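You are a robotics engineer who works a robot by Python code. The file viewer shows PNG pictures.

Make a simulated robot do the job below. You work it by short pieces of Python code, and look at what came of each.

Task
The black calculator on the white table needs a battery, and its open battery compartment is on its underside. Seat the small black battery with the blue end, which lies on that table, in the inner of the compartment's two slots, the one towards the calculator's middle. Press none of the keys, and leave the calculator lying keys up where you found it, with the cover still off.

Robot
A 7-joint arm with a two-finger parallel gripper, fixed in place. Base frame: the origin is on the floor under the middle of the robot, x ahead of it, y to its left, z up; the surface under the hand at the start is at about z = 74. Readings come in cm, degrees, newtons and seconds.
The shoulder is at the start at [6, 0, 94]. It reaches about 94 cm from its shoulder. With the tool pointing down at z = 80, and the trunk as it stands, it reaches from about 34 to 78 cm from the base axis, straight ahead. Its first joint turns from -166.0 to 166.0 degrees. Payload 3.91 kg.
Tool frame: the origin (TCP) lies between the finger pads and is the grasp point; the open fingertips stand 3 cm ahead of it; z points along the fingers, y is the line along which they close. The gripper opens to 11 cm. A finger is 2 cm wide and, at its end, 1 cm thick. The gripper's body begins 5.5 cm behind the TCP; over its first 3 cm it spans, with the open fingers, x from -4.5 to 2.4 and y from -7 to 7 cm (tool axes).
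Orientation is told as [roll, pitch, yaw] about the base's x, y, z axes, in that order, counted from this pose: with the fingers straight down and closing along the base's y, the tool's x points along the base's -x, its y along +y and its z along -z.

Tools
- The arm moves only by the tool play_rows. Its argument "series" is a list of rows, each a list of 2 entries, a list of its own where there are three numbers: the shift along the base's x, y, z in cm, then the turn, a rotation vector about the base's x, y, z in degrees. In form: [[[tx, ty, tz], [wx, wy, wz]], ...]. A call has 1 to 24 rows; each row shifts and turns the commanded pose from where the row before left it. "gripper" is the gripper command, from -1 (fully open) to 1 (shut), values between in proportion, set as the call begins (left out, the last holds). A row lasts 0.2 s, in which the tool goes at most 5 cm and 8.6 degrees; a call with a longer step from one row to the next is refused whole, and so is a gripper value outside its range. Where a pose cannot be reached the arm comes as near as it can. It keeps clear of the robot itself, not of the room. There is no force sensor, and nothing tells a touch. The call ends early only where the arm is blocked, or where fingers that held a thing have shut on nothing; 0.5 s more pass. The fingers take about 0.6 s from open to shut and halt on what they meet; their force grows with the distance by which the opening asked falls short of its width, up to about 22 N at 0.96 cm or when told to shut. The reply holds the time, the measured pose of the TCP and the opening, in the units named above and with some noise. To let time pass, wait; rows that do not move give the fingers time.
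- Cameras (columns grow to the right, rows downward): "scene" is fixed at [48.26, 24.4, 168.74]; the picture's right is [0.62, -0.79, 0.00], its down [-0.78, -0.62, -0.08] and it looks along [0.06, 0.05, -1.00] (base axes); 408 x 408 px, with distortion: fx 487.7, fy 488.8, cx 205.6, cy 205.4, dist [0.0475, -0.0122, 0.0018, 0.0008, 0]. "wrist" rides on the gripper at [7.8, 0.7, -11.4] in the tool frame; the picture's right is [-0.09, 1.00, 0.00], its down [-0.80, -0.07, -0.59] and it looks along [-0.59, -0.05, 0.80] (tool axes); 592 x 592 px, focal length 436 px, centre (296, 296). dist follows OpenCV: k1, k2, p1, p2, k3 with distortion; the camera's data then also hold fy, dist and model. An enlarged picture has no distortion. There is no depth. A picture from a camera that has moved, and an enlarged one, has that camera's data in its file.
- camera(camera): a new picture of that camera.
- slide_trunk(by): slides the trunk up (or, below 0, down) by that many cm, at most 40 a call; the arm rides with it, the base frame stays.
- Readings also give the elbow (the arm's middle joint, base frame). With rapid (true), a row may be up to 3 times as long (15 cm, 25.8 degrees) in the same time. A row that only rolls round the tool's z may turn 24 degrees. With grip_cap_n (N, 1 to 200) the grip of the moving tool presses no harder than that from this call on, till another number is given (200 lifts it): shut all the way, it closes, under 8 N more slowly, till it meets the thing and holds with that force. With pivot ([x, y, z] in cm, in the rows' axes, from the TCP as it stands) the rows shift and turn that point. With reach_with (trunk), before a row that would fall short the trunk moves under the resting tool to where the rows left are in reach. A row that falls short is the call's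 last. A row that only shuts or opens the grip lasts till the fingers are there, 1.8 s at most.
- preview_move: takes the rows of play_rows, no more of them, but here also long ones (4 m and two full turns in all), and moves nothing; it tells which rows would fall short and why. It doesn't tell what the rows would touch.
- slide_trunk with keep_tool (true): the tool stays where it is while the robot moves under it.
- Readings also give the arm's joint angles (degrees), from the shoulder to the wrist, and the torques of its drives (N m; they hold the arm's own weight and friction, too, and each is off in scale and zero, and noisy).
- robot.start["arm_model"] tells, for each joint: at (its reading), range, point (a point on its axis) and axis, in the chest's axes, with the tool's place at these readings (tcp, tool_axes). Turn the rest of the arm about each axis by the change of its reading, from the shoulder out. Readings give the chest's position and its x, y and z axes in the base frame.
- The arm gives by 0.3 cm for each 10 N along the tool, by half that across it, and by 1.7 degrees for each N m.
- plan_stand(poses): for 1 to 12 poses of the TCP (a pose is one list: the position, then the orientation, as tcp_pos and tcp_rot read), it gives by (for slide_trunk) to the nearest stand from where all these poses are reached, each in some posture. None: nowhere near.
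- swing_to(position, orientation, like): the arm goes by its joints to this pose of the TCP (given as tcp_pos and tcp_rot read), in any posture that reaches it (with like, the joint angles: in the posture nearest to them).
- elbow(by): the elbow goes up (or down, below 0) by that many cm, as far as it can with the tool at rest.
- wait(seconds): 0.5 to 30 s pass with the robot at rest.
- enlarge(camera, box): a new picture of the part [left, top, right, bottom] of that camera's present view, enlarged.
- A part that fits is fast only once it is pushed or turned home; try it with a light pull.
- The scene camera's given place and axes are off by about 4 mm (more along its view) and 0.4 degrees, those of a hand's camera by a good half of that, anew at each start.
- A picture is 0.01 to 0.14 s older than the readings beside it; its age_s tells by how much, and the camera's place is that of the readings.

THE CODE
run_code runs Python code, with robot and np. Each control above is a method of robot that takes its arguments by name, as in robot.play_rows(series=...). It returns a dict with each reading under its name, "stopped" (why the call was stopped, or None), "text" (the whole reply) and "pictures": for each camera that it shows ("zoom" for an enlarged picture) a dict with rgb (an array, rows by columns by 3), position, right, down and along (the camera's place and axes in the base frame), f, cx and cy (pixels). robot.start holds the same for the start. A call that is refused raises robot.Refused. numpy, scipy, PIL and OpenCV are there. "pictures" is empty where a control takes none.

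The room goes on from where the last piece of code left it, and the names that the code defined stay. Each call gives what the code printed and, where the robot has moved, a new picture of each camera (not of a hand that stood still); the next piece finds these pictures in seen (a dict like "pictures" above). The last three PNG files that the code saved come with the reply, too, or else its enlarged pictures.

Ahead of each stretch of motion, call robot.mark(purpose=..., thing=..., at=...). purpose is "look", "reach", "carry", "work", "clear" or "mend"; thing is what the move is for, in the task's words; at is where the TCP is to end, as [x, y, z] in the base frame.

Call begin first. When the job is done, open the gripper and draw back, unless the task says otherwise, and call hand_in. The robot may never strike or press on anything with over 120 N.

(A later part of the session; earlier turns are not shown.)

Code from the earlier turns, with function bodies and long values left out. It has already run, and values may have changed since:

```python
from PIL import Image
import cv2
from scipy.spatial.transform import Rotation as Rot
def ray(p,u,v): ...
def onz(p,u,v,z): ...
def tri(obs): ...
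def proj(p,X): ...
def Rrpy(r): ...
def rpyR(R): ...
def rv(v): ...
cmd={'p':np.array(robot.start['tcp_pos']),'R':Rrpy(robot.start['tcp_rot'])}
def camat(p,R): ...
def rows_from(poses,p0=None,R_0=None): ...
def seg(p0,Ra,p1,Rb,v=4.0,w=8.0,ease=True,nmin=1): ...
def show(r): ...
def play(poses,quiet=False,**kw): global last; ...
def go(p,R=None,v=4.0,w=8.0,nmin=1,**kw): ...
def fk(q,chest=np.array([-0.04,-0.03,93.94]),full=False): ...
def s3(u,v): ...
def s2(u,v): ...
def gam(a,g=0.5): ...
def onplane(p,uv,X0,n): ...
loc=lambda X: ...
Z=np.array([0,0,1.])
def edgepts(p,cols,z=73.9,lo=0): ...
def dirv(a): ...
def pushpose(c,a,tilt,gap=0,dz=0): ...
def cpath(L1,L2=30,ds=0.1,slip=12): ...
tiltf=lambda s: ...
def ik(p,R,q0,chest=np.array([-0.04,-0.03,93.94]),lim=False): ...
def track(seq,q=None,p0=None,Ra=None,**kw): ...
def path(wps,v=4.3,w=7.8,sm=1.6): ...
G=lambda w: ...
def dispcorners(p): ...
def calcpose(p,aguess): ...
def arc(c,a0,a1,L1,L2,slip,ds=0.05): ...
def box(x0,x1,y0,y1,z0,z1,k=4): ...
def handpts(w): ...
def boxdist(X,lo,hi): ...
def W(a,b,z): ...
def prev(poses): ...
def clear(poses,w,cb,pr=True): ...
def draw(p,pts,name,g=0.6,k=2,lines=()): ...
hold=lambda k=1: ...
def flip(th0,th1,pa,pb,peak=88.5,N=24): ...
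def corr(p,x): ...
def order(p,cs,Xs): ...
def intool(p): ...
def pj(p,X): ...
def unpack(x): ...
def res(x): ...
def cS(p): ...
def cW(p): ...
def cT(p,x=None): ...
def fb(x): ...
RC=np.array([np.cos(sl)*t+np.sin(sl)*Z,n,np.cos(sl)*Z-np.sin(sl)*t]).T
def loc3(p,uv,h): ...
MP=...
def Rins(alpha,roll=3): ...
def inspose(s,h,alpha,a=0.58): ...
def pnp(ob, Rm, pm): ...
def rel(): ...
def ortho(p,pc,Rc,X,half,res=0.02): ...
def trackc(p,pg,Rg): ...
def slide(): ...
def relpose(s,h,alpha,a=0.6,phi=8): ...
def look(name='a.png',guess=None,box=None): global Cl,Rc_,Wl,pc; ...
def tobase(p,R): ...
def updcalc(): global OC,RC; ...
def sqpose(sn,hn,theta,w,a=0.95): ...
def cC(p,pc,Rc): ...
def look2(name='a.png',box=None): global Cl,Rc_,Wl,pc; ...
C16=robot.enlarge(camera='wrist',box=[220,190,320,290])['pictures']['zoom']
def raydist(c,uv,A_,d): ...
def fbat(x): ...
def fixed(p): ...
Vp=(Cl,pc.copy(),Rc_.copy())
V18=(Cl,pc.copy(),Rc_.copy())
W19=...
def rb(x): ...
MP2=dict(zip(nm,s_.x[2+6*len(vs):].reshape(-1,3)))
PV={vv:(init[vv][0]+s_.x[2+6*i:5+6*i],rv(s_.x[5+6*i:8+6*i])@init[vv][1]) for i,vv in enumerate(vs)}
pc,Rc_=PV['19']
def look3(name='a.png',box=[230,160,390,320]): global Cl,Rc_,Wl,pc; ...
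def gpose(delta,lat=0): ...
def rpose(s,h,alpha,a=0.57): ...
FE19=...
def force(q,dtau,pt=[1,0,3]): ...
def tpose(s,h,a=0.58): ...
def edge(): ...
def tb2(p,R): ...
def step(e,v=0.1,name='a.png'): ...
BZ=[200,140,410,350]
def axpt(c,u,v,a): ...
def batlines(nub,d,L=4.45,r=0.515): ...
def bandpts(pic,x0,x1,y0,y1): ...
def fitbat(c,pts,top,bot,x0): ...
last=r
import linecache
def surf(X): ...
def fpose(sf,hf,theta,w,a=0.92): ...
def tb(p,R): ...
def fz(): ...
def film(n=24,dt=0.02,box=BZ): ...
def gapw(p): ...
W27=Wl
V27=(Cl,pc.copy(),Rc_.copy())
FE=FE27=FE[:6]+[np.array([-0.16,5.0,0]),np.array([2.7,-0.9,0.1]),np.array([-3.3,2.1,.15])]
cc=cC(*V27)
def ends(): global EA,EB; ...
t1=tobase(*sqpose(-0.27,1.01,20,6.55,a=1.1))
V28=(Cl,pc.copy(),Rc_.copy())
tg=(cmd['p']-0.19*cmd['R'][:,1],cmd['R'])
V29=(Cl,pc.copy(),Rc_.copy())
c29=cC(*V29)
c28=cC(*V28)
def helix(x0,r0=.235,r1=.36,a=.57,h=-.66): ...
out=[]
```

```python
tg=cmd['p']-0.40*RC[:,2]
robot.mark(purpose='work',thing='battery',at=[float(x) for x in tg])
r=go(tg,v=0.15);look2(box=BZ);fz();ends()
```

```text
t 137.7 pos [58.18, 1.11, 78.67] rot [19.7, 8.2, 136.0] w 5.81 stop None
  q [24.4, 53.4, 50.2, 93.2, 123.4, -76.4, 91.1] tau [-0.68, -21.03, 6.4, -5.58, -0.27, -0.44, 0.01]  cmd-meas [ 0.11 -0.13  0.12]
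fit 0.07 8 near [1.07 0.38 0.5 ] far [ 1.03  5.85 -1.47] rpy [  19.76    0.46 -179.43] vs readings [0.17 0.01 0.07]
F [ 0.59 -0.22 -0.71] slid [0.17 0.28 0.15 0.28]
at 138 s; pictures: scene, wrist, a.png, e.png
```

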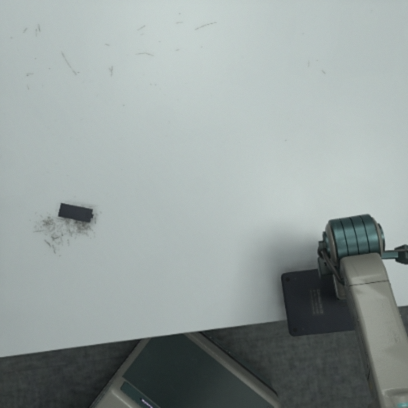

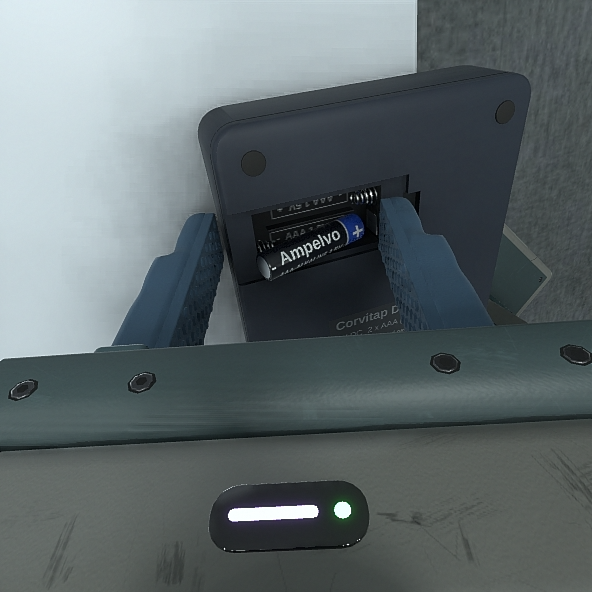

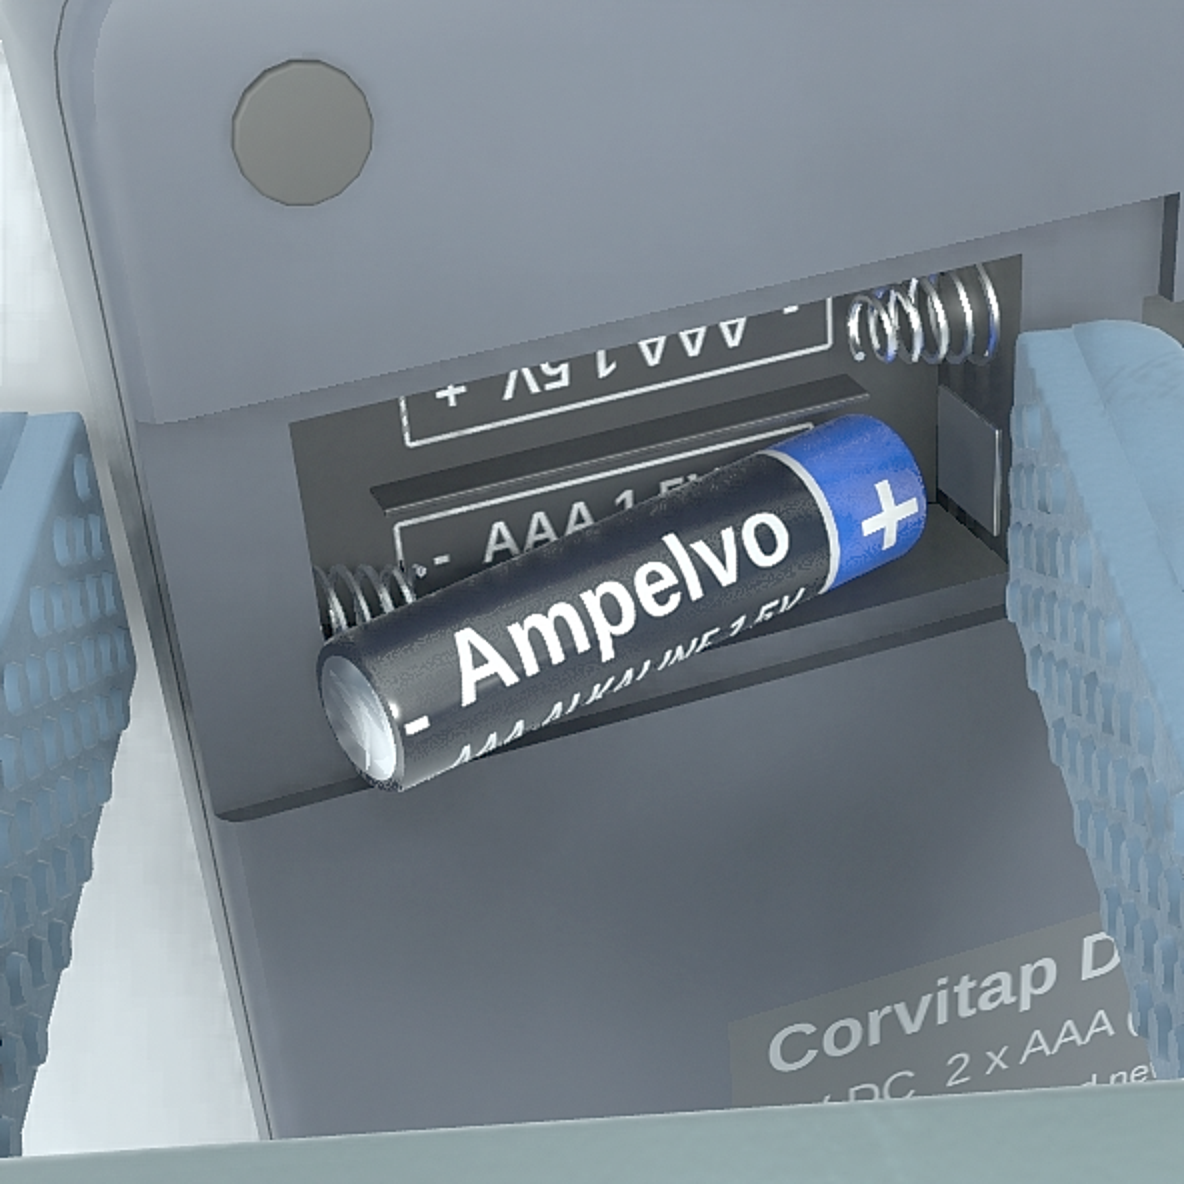

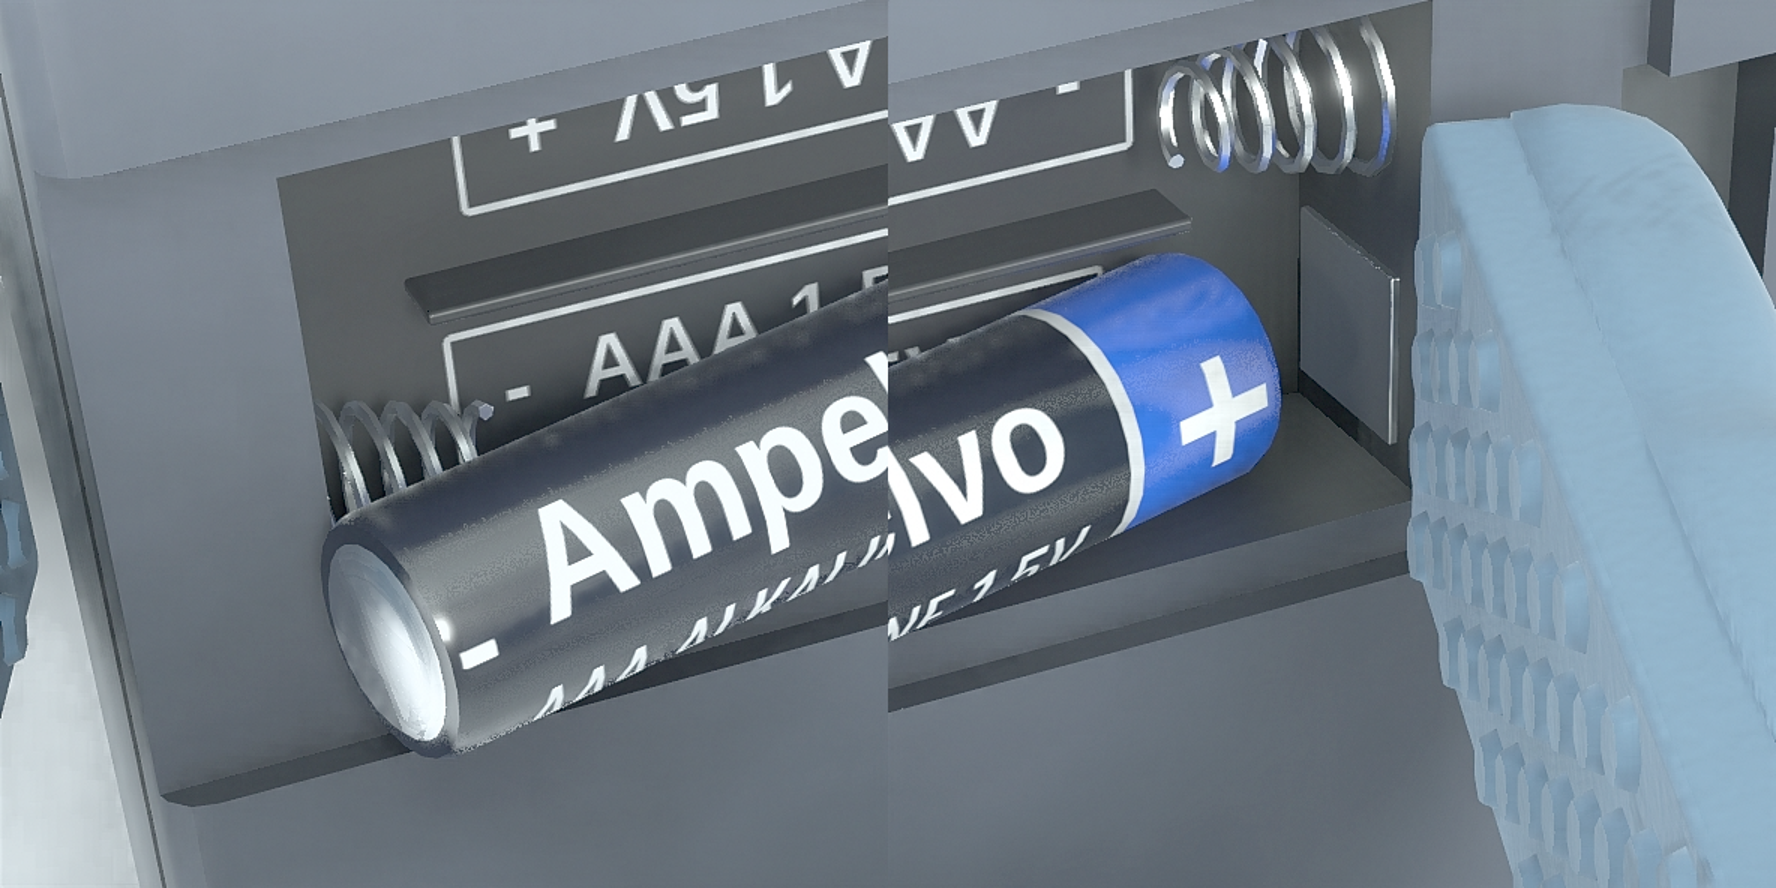

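```python
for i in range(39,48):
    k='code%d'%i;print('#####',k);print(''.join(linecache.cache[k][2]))
draw(V18[0],[],'b.png');print(V18[1],rpyR(V18[2]),PV['18'][0])
draw(C16,[],'a.png')
```

```text
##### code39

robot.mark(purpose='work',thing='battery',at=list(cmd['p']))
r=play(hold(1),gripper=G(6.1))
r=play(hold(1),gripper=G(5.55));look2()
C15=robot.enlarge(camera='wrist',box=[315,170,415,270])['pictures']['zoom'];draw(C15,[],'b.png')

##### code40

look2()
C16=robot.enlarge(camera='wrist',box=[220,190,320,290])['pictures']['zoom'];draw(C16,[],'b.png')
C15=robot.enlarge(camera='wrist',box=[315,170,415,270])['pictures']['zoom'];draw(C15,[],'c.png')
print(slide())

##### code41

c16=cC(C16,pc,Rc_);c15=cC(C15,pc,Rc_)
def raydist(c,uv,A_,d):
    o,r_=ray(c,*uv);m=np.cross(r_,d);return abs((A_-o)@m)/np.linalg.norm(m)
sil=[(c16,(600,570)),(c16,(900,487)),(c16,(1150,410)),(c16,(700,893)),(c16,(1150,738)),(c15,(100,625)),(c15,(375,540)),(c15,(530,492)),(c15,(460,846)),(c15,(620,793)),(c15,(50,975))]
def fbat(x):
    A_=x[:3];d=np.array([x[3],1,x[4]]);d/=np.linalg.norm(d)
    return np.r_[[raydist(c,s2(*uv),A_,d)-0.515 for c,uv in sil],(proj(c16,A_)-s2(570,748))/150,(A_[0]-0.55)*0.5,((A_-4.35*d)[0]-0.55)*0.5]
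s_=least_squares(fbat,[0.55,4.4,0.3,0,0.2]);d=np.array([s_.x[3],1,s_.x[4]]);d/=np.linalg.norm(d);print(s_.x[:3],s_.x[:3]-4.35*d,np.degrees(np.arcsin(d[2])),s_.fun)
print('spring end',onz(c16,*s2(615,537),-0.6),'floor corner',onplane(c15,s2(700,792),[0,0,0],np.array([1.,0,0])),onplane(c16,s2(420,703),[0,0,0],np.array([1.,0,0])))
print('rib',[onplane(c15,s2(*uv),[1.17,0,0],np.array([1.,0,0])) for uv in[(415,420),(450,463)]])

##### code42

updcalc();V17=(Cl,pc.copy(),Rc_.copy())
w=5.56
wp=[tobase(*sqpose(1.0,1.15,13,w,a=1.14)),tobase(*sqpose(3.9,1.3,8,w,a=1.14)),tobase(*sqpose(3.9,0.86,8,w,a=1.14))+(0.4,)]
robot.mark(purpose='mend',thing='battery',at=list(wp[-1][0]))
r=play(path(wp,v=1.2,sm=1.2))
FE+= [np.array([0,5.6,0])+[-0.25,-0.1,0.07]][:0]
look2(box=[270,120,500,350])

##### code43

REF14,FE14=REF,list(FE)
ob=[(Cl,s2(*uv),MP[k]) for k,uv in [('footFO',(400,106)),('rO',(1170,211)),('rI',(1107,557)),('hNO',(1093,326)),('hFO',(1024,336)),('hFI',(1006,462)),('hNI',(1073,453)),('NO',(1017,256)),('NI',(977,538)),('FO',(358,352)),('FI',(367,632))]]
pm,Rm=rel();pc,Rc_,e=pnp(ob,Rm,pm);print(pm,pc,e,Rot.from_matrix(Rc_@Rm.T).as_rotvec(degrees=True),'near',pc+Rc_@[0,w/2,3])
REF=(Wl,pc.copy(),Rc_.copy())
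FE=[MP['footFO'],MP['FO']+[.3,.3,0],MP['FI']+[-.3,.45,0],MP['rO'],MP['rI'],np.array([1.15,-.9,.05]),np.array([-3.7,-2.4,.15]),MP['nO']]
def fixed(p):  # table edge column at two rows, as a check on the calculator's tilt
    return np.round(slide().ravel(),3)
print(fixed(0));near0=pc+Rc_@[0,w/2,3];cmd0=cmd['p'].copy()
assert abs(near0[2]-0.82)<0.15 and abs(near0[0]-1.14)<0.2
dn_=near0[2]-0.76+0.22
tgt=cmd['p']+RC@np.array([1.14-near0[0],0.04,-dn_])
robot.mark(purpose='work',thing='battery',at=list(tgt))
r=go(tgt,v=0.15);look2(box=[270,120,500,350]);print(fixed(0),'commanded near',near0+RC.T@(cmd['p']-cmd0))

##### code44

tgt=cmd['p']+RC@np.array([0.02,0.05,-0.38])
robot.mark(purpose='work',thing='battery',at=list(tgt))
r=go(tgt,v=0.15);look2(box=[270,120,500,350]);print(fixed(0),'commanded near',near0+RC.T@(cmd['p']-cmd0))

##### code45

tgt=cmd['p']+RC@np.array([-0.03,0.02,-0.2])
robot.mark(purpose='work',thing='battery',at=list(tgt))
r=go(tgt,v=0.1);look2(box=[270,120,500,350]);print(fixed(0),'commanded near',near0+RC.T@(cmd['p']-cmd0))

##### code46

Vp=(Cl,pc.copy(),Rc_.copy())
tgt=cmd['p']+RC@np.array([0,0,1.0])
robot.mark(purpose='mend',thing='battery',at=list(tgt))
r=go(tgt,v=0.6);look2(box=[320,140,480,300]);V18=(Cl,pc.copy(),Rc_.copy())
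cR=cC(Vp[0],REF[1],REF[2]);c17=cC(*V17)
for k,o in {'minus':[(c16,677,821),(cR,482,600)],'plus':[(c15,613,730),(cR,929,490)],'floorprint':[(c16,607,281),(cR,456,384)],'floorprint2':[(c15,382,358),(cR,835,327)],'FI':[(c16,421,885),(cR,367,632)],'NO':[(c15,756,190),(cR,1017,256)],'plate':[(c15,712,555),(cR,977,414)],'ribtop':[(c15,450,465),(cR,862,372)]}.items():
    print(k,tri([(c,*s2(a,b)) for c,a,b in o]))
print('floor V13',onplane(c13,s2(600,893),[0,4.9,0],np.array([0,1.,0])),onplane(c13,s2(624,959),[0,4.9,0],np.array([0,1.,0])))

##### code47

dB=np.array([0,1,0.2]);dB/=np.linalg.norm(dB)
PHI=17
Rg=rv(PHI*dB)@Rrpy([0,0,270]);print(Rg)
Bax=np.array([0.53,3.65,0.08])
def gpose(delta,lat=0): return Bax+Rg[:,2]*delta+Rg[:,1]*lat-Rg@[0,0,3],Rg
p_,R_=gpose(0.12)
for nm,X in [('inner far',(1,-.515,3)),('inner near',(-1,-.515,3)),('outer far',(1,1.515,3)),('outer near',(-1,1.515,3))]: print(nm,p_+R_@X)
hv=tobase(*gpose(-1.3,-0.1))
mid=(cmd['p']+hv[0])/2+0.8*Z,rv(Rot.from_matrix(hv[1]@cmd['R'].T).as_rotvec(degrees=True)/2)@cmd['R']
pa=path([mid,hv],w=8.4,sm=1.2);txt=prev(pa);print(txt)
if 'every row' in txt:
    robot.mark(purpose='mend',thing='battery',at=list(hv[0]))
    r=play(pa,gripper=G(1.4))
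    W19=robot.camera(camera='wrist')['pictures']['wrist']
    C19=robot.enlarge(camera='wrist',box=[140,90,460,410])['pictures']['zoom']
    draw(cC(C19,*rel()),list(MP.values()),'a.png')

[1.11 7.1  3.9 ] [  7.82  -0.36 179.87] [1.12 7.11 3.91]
at 138 s; pictures: b.png, a.png
```

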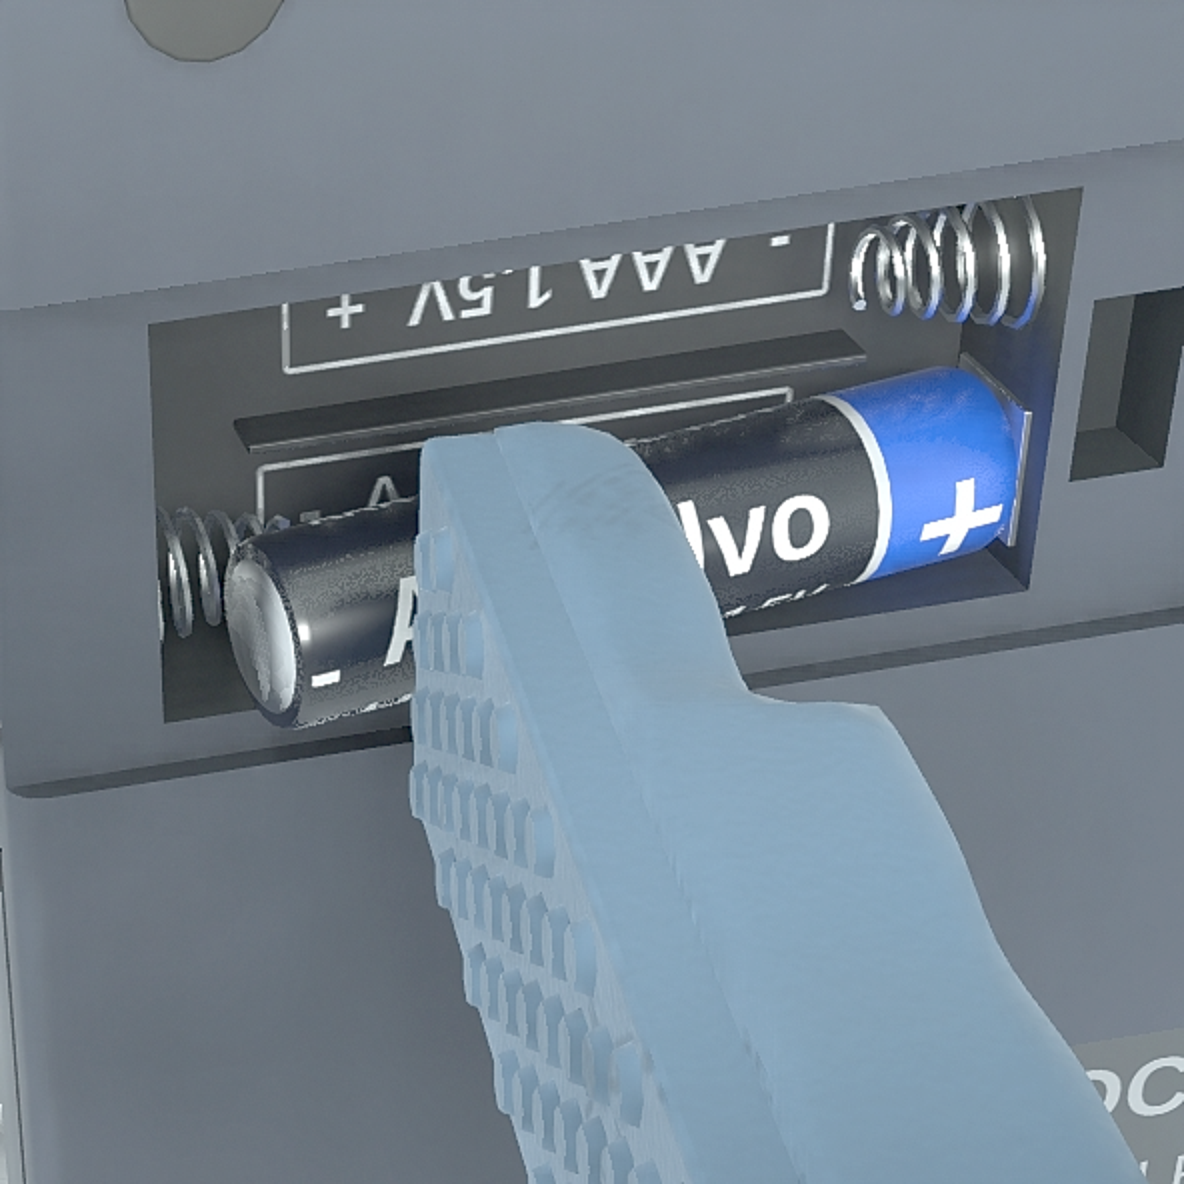

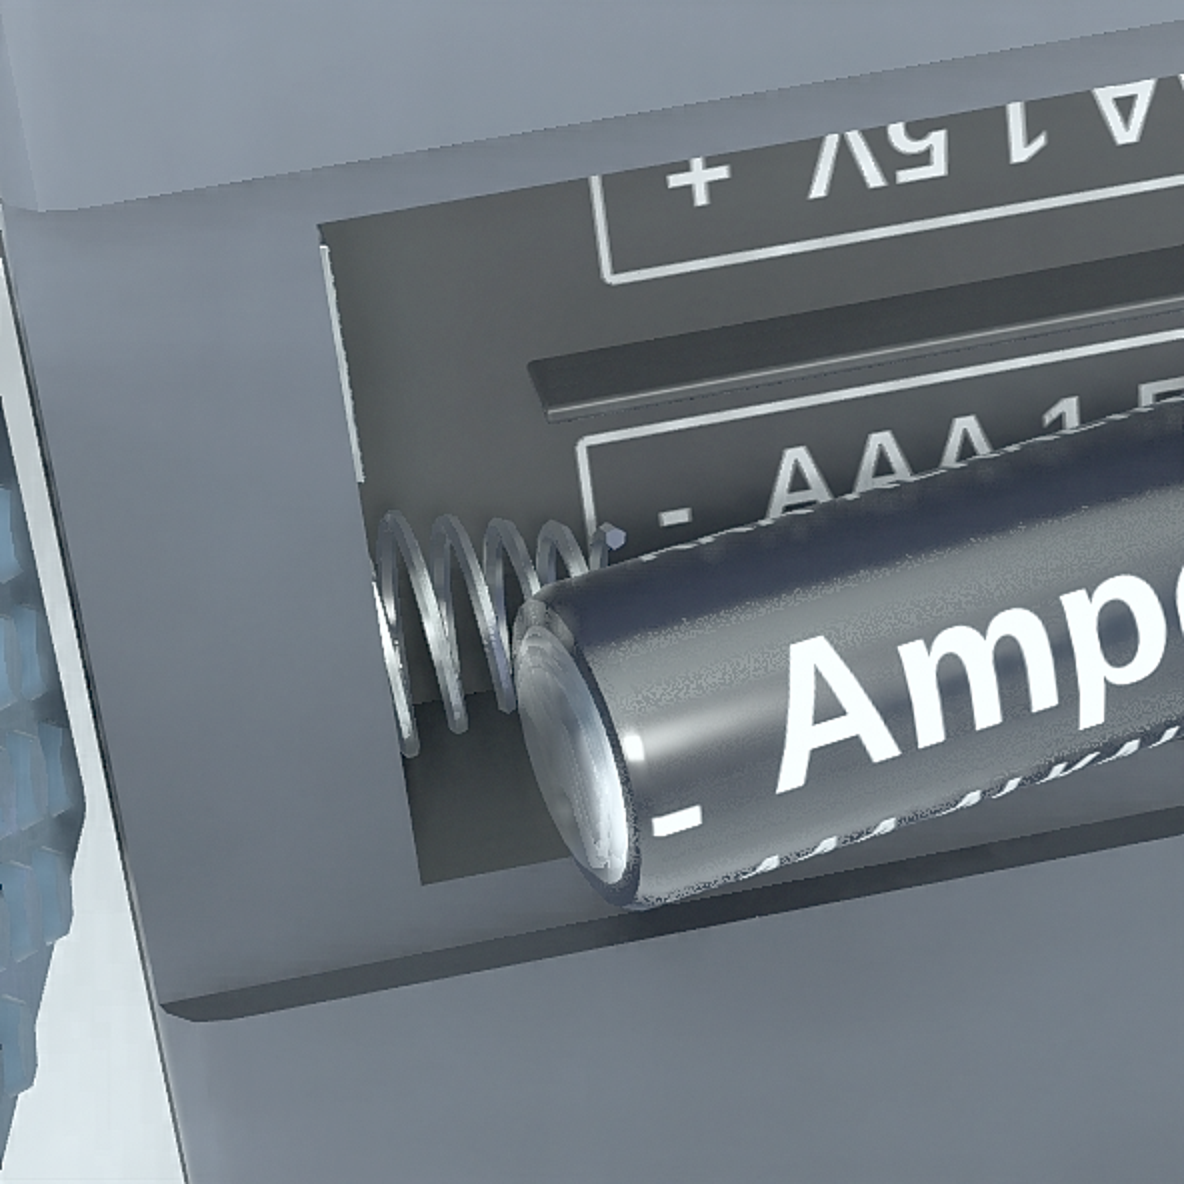

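```python
draw(Vp[0],[],'a.png');print(Vp[1],Vp[1]+Vp[2]@[0,2.78,3])
out=[]
for c,pic in ((cC(V18[0],V18[1],V18[2]),V18[0]),(cC(*Vp),Vp[0])):
    u,v=proj(c,[.57,4.3,-.3]);k=9000/pic['f'];M=np.array([[k,0,400-k*u],[0,k,400-k*v]]);out.append(cv2.warpAffine(gam(pic['rgb'],.55),M,(850,900),flags=cv2.INTER_CUBIC))
Image.fromarray(np.hstack(out)).save('b.png')
print(MP2['neg'],MP2['minus'],MP2['plus'],MP2['floorFI'],MP2['print'])
```

```text
[1.13 7.09 3.22] [1.12 3.92 0.64]
[0.5  4.36 0.1 ] [0.47 4.15 0.61] [ 0.46  0.41 -0.07] [0.53 1.89 3.8 ] [ 1.4   3.89 -1.18]
at 138 s; pictures: a.png, b.png
```

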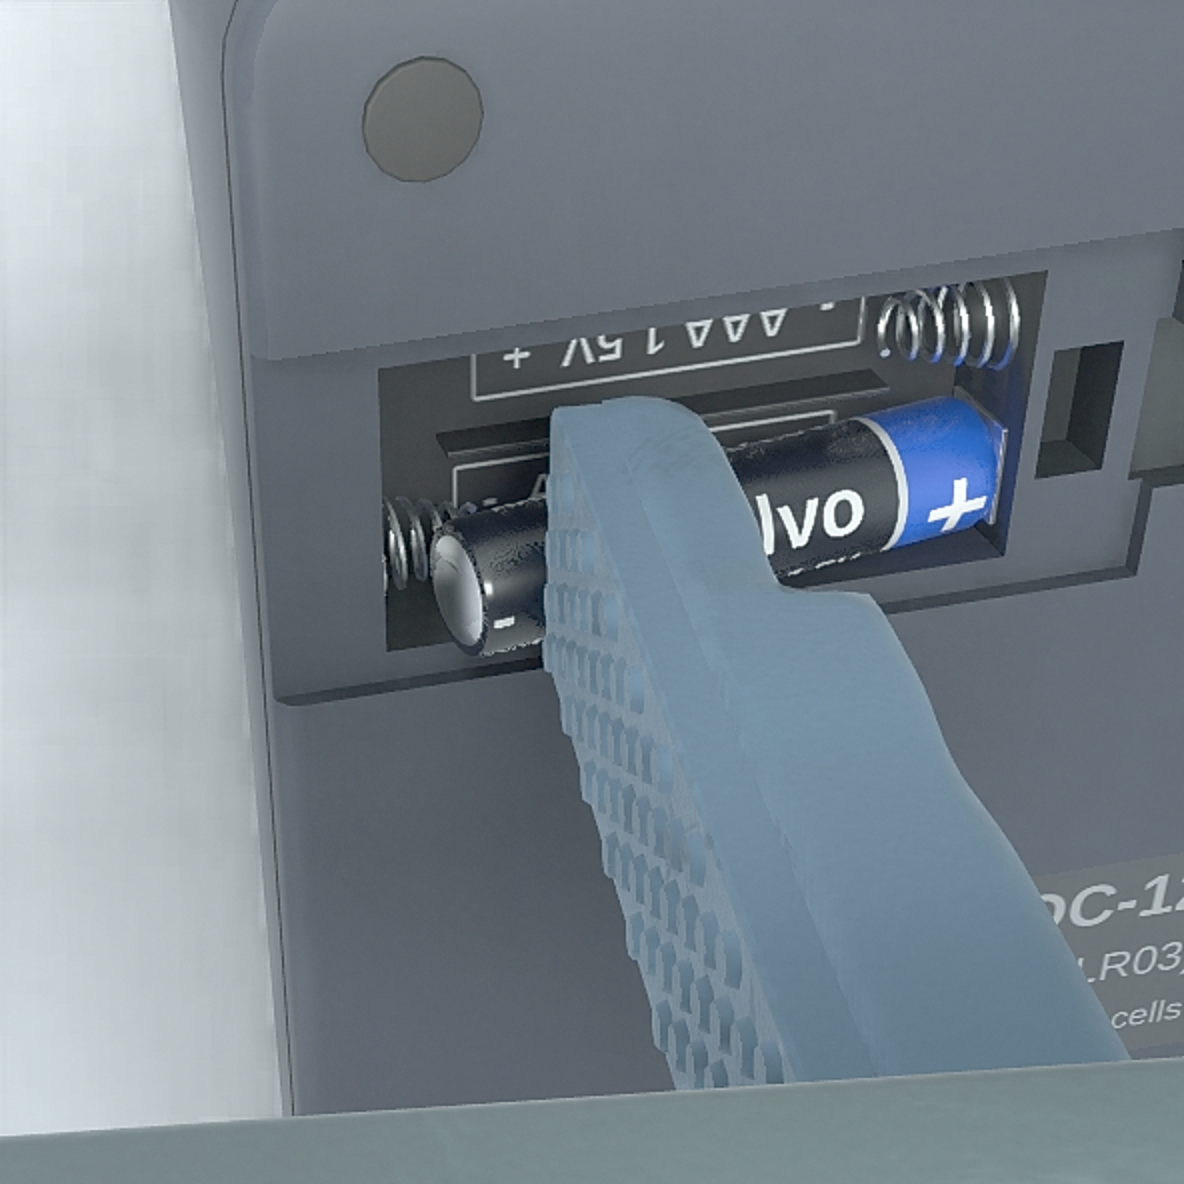

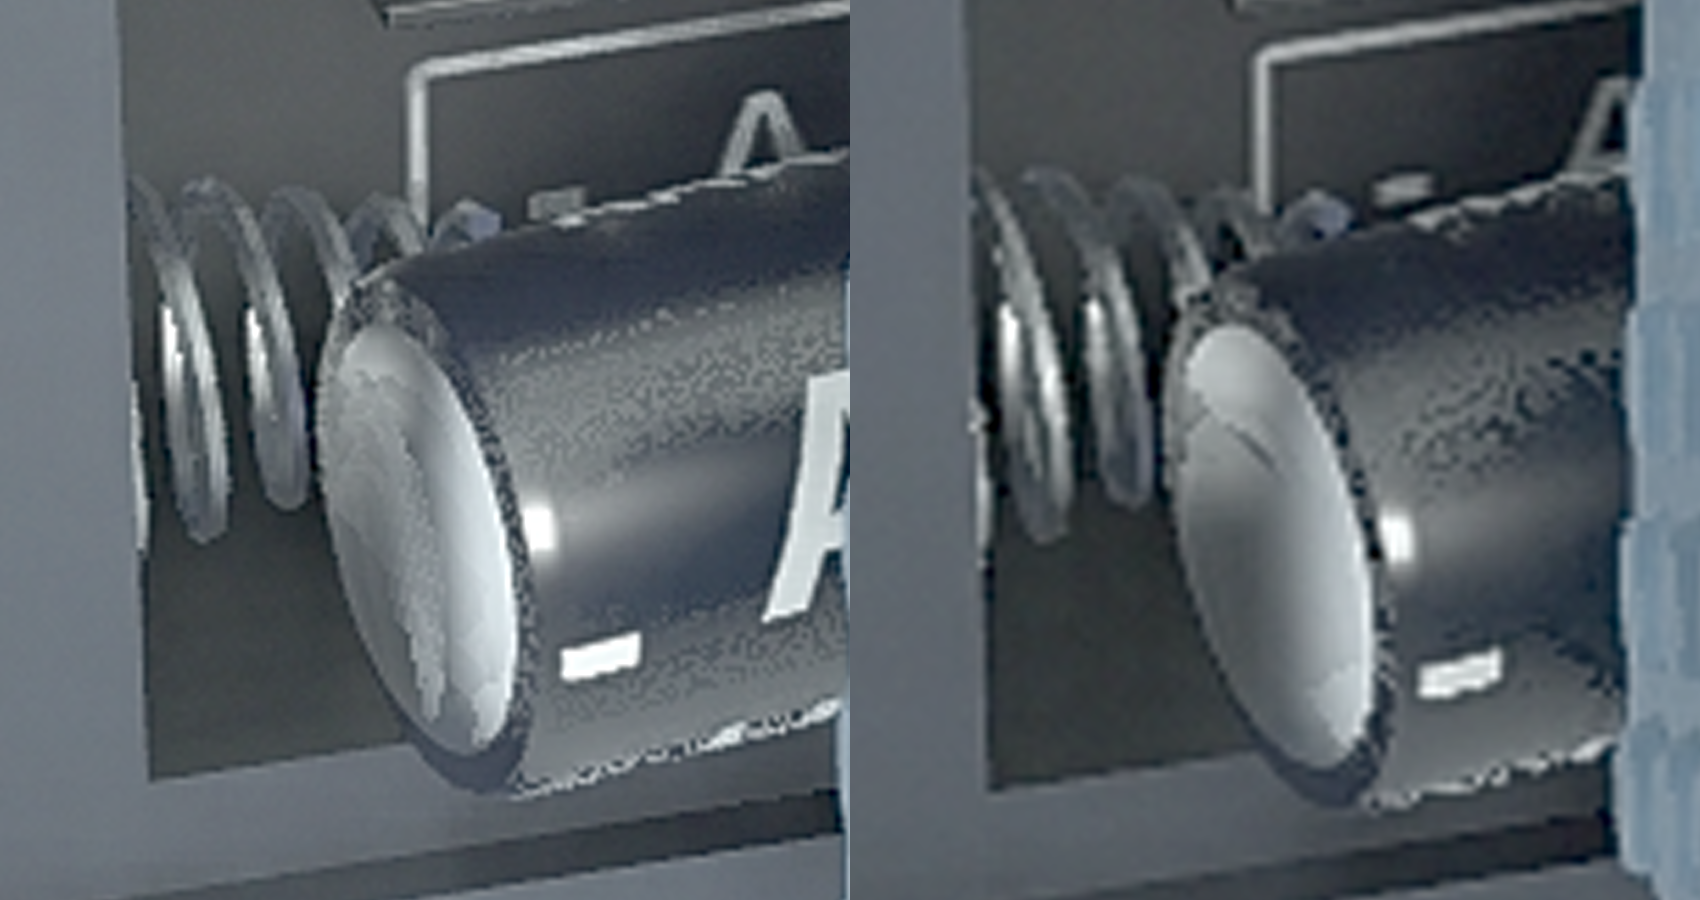

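```python
look2('a.png',BZ);V30=(Cl,pc.copy(),Rc_.copy());updcalc()
dB=np.array([0,np.cos(np.radians(15.7)),np.sin(np.radians(15.7))]);Bax=np.array([0.5,4.42,0.38])
Rg=rv(12*dB)@Rrpy([0,1,270])
hv=tobase(*gpose(-0.85,-0.08))
robot.mark(purpose='mend',thing='battery',at=[float(x) for x in hv[0]])
w1=tobase(*sqpose(0.55,0.9,19.7,5.8,a=1.05));w2=tobase(*sqpose(0.7,2.6,13,5.8,a=1.0))
r=play(path([w1+(0.5,),w2+(1.3,)],sm=1),quiet=True)
rr=Rot.from_matrix(hv[1]@cmd['R'].T).as_rotvec(degrees=True)
pa=path([((cmd['p']+hv[0])/2+0.6*Z,rv(rr/2)@cmd['R']),hv],w=8.4,sm=1.2);print(last['clock'],last['grip_width'])
r=play(pa[:3],gripper=G(1.5),grip_cap_n=2)
r=play(pa[3:],gripper=G(1.5),grip_cap_n=200)
REF=(W19,)+PV['19'];FE=FE19
look3()
```

```text
fit 0.07 8 near [1.07 0.38 0.5 ] far [ 1.03  5.85 -1.47] rpy [  19.77    0.46 -179.43] vs readings [0.17 0.01 0.06]
calc rot change [-0.01 -0.02 -0.54]
OC [39.95 37.52 76.21]
139.0 5.81
t 140.0 pos [57.97, 1.18, 81.36] rot [11.0, 3.9, 154.5] w 4.51 stop None
  q [33.7, 50.8, 59.2, 99.1, 122.1, -69.6, 72.5] tau [-0.75, -19.41, 7.14, -5.81, -0.26, -0.32, -0.04]  cmd-meas [ 0.06 -0.04  0.04]
t 142.5 pos [57.72, 0.61, 80.51] rot [-3.6, 0.7, -131.2] w 1.49 stop None
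  q [46.1, 63.7, 75.2, 99.1, 118.7, -72.3, -4.2] tau [-0.18, -19.88, 9.87, -4.17, -0.04, -0.08, 0.03]  cmd-meas [ 0.15 -0.02  0.1 ]
fit 0.09 9 inner far [-0.14  4.63  1.39] outer far [1.32 4.72 1.11] axis pt in tool [0.73 0.06 3.87] vs readings [-0.07  0.2   0.02]
at 142 s; pictures: scene, wrist, a.png
```

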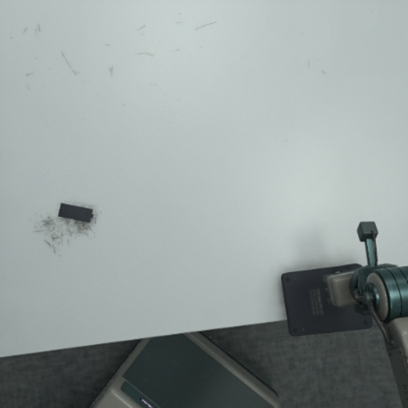

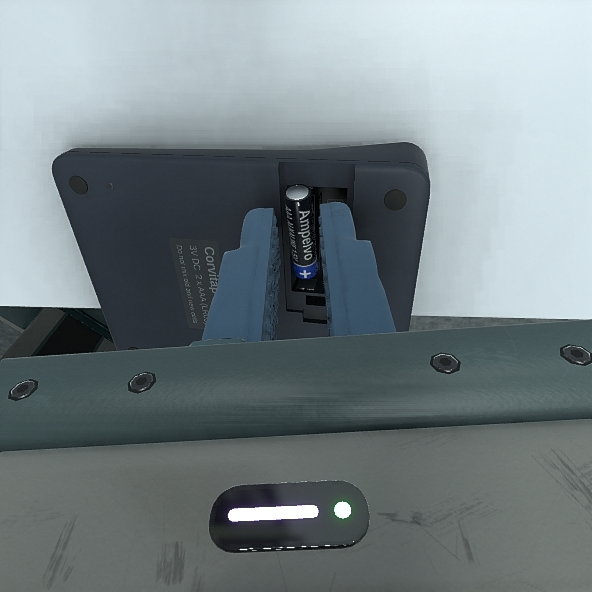

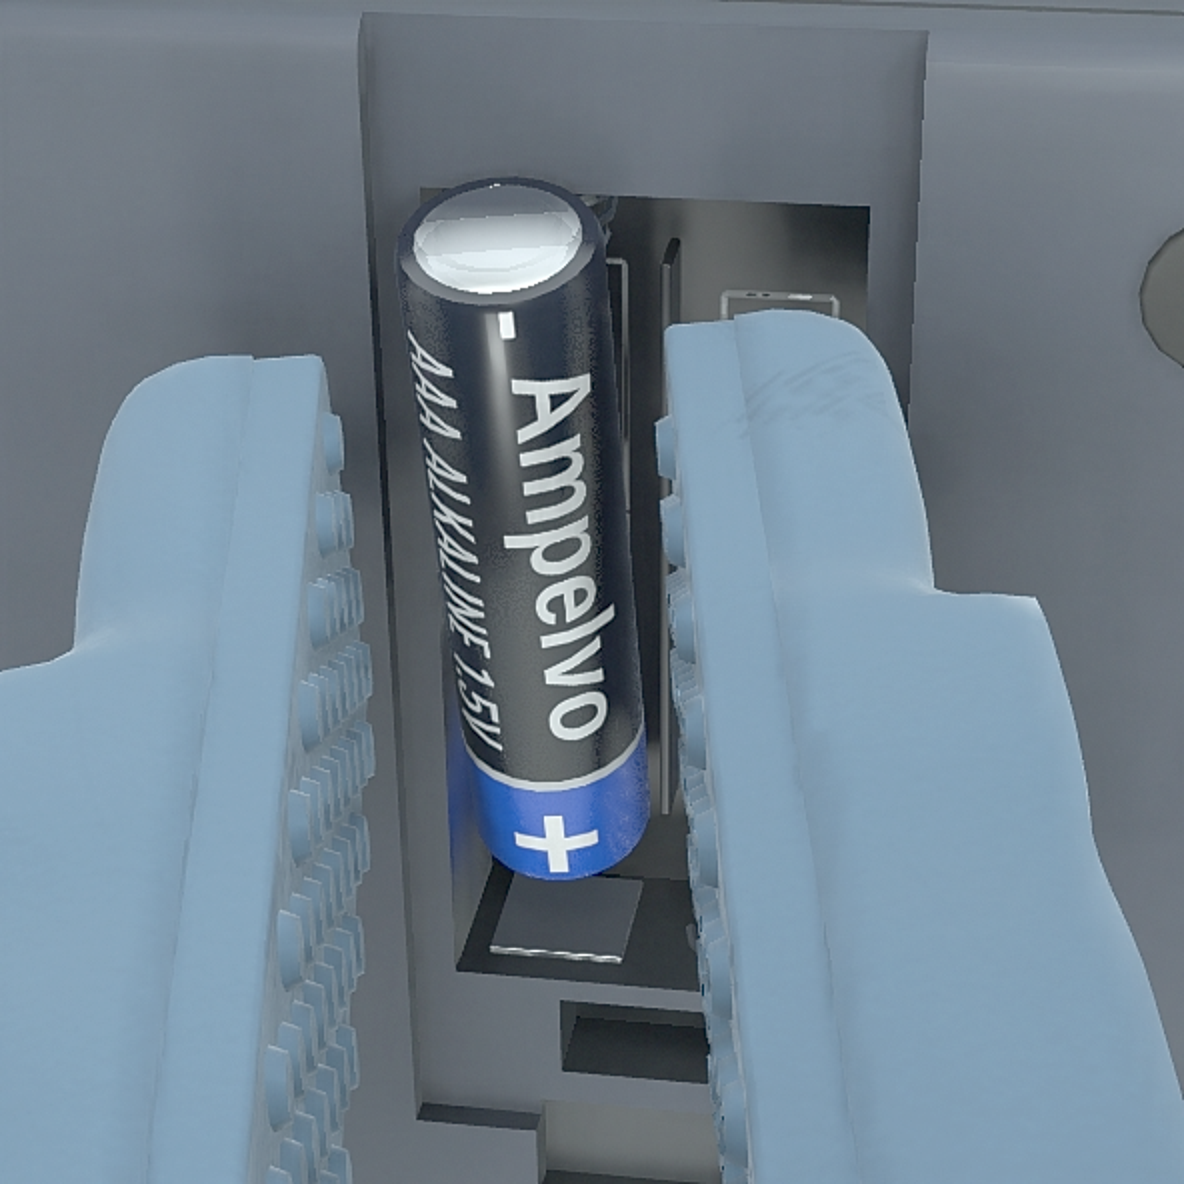

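```python
c1=cC(Cl,pc,Rc_);c2=cC(*V30);V31=(Cl,pc.copy(),Rc_.copy())
Ng=tri([(c1,*s2(498,237)),(c2,*s2(360,718))]);Mi=tri([(c1,*s2(507,325)),(c2,*s2(418,724))]);Pl=tri([(c1,*s2(556,844)),(c2,*s2(889,515))]);print(Ng,Mi,Pl)
dB=Mi[0]-Pl[0];dB/=np.linalg.norm(dB);Nneg=Ng[0];Bax=Nneg-0.42*dB;print(dB,np.degrees(np.arcsin(dB[2])))
Rg=rv(12*dB)@Rrpy([0,1,270]);p_,R_=gpose(0.21,-0.04)
for nm_,X in [('inner far',(1,-.43,3)),('inner near',(-1,-.43,3)),('outer far',(1,1.75,3)),('outer near',(-1,1.75,3))]: print(nm_,p_+R_@X)
assert (p_+R_@[-1,-.43,3])[2]>0.12 and (p_+R_@[1,1.75,3])[1]<4.8
tg=tobase(*gpose(0.21,-0.04))
robot.mark(purpose='mend',thing='battery',at=[float(x) for x in tg[0]])
r=play(path([tobase(*gpose(-0.45,-0.04)),tg],v=0.3,w=2));look3()
q_=Rc_.T@(Bax-pc)
if q_[2]<2.88 and abs(q_[1])<0.22:
    r=play(hold(2),gripper=G(0.35));look3('a.png')
```

```text
(array([0.46, 4.83, 0.45]), [0.009477464318315075, 0.009477464318315233]) (array([0.59, 4.57, 0.89]), [0.004003014796604224, 0.004003014796601367]) (array([ 0.61,  0.88, -0.14]), [0.006151531735112451, 0.0061515317351137295])
[-0.    0.96  0.27] 15.473642744102396
inner far [-0.05  4.6   0.23]
inner near [0.06 2.61 0.18]
outer far [ 2.09  4.72 -0.21]
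outer near [ 2.19  2.73 -0.25]
t 143.7 pos [57.67, 0.56, 79.49] rot [-4.2, 0.7, -131.9] w 1.49 stop None
  q [46.0, 64.5, 74.3, 99.5, 118.3, -71.3, -3.5] tau [-1.35, -18.64, 8.8, -3.81, -0.08, 0.09, -0.04]  cmd-meas [ 0.14  0.02 -0.01]
fit 0.07 9 inner far [-0.33  4.52  0.33] outer far [1.13 4.59 0.04] axis pt in tool [0.87 0.03 2.84] vs readings [-0.11  0.15 -0.04]
t 144.5 pos [57.67, 0.57, 79.46] rot [-4.3, 0.5, -131.9] w 0.94 stop None
  q [46.0, 64.6, 74.3, 99.3, 118.4, -71.5, -3.6] tau [-0.14, -18.31, 7.98, -4.24, -0.52, 0.04, -0.03]  cmd-meas [0.14 0.01 0.02]
fit 0.08 9 inner far [0.16 4.46 0.22] outer far [1.08 4.5  0.03] axis pt in tool [ 0.95 -0.19  2.83] vs readings [ 0.11  0.07 -0.07]
at 145 s; pictures: scene, wrist, a.png
```

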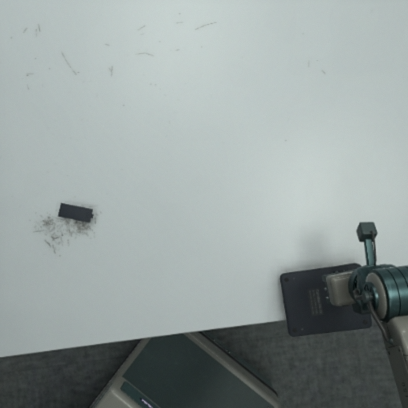

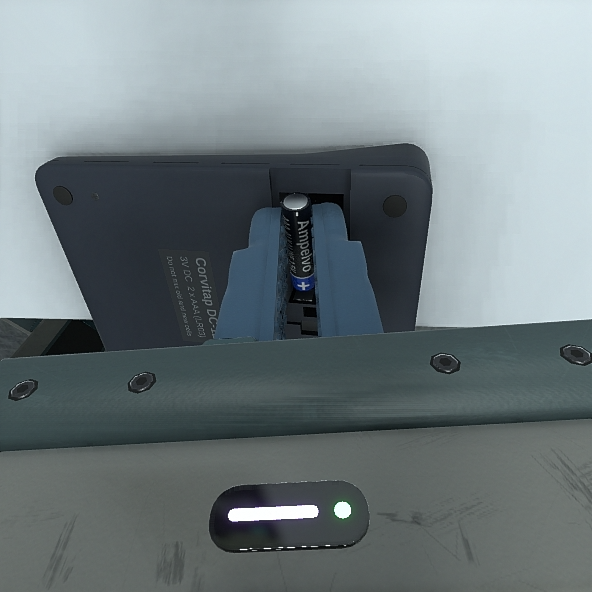

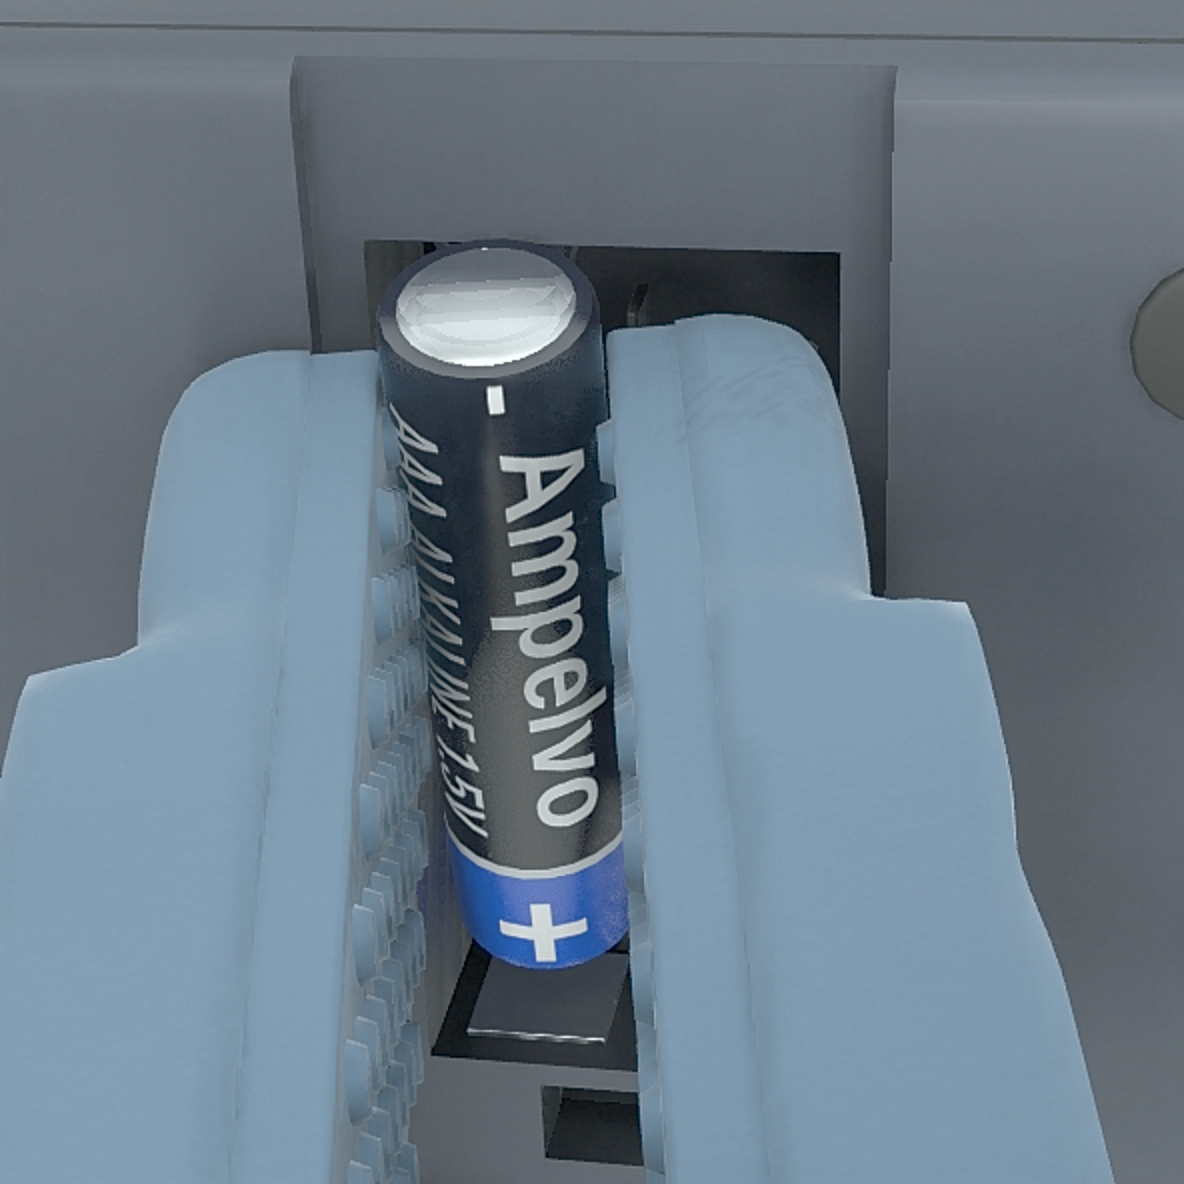

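```python
updcalc()
ct_=cT(Cl);bneg=onplane(ct_,s2(487,306),np.array([0,0,Rc_[:,2]@(Nneg-pc)]),np.array([0,0,1.]));print(bneg);bneg[1]=0
bax=Rc_.T@dB;bax[1]=0;bax/=np.linalg.norm(bax);btip=bneg-4.42*bax;Rg0=Rc_.copy()
wp=[tobase(*rpose(4.82,0.8,-14)),tobase(*rpose(4.68,0.86,2)),tobase(*rpose(3.9,0.72,2.3,0.57))]
robot.mark(purpose='mend',thing='battery',at=[float(x) for x in wp[-1][0]])
r=play(path(wp,v=0.35,w=5));look3();print(pc+Rc_@bneg,pc+Rc_@btip,slide().ravel())
```

```text
calc rot change [-0.27  0.52  0.45]
OC [39.83 37.43 76.28]
[1.28 0.   2.72]
t 146.8 pos [57.61, 0.75, 80.03] rot [-5.1, -16.7, -133.0] w 0.94 stop None
  q [35.3, 63.6, 67.7, 89.4, 122.4, -87.4, -3.2] tau [-0.45, -21.64, 8.99, -4.12, -0.02, -0.35, -0.01]  cmd-meas [ 0.1  -0.06  0.02]
fit 0.06 8 inner far [0.09 3.5  0.57] outer far [1.01 3.5  0.38] axis pt in tool [ 1.93 -0.06  2.88] vs readings [ 0.04 -0.14 -0.07]
[0.59 3.85 0.66] [ 0.58 -0.57  0.82] [-0.    0.27  0.08  0.27]
at 147 s; pictures: scene, wrist, a.png
```

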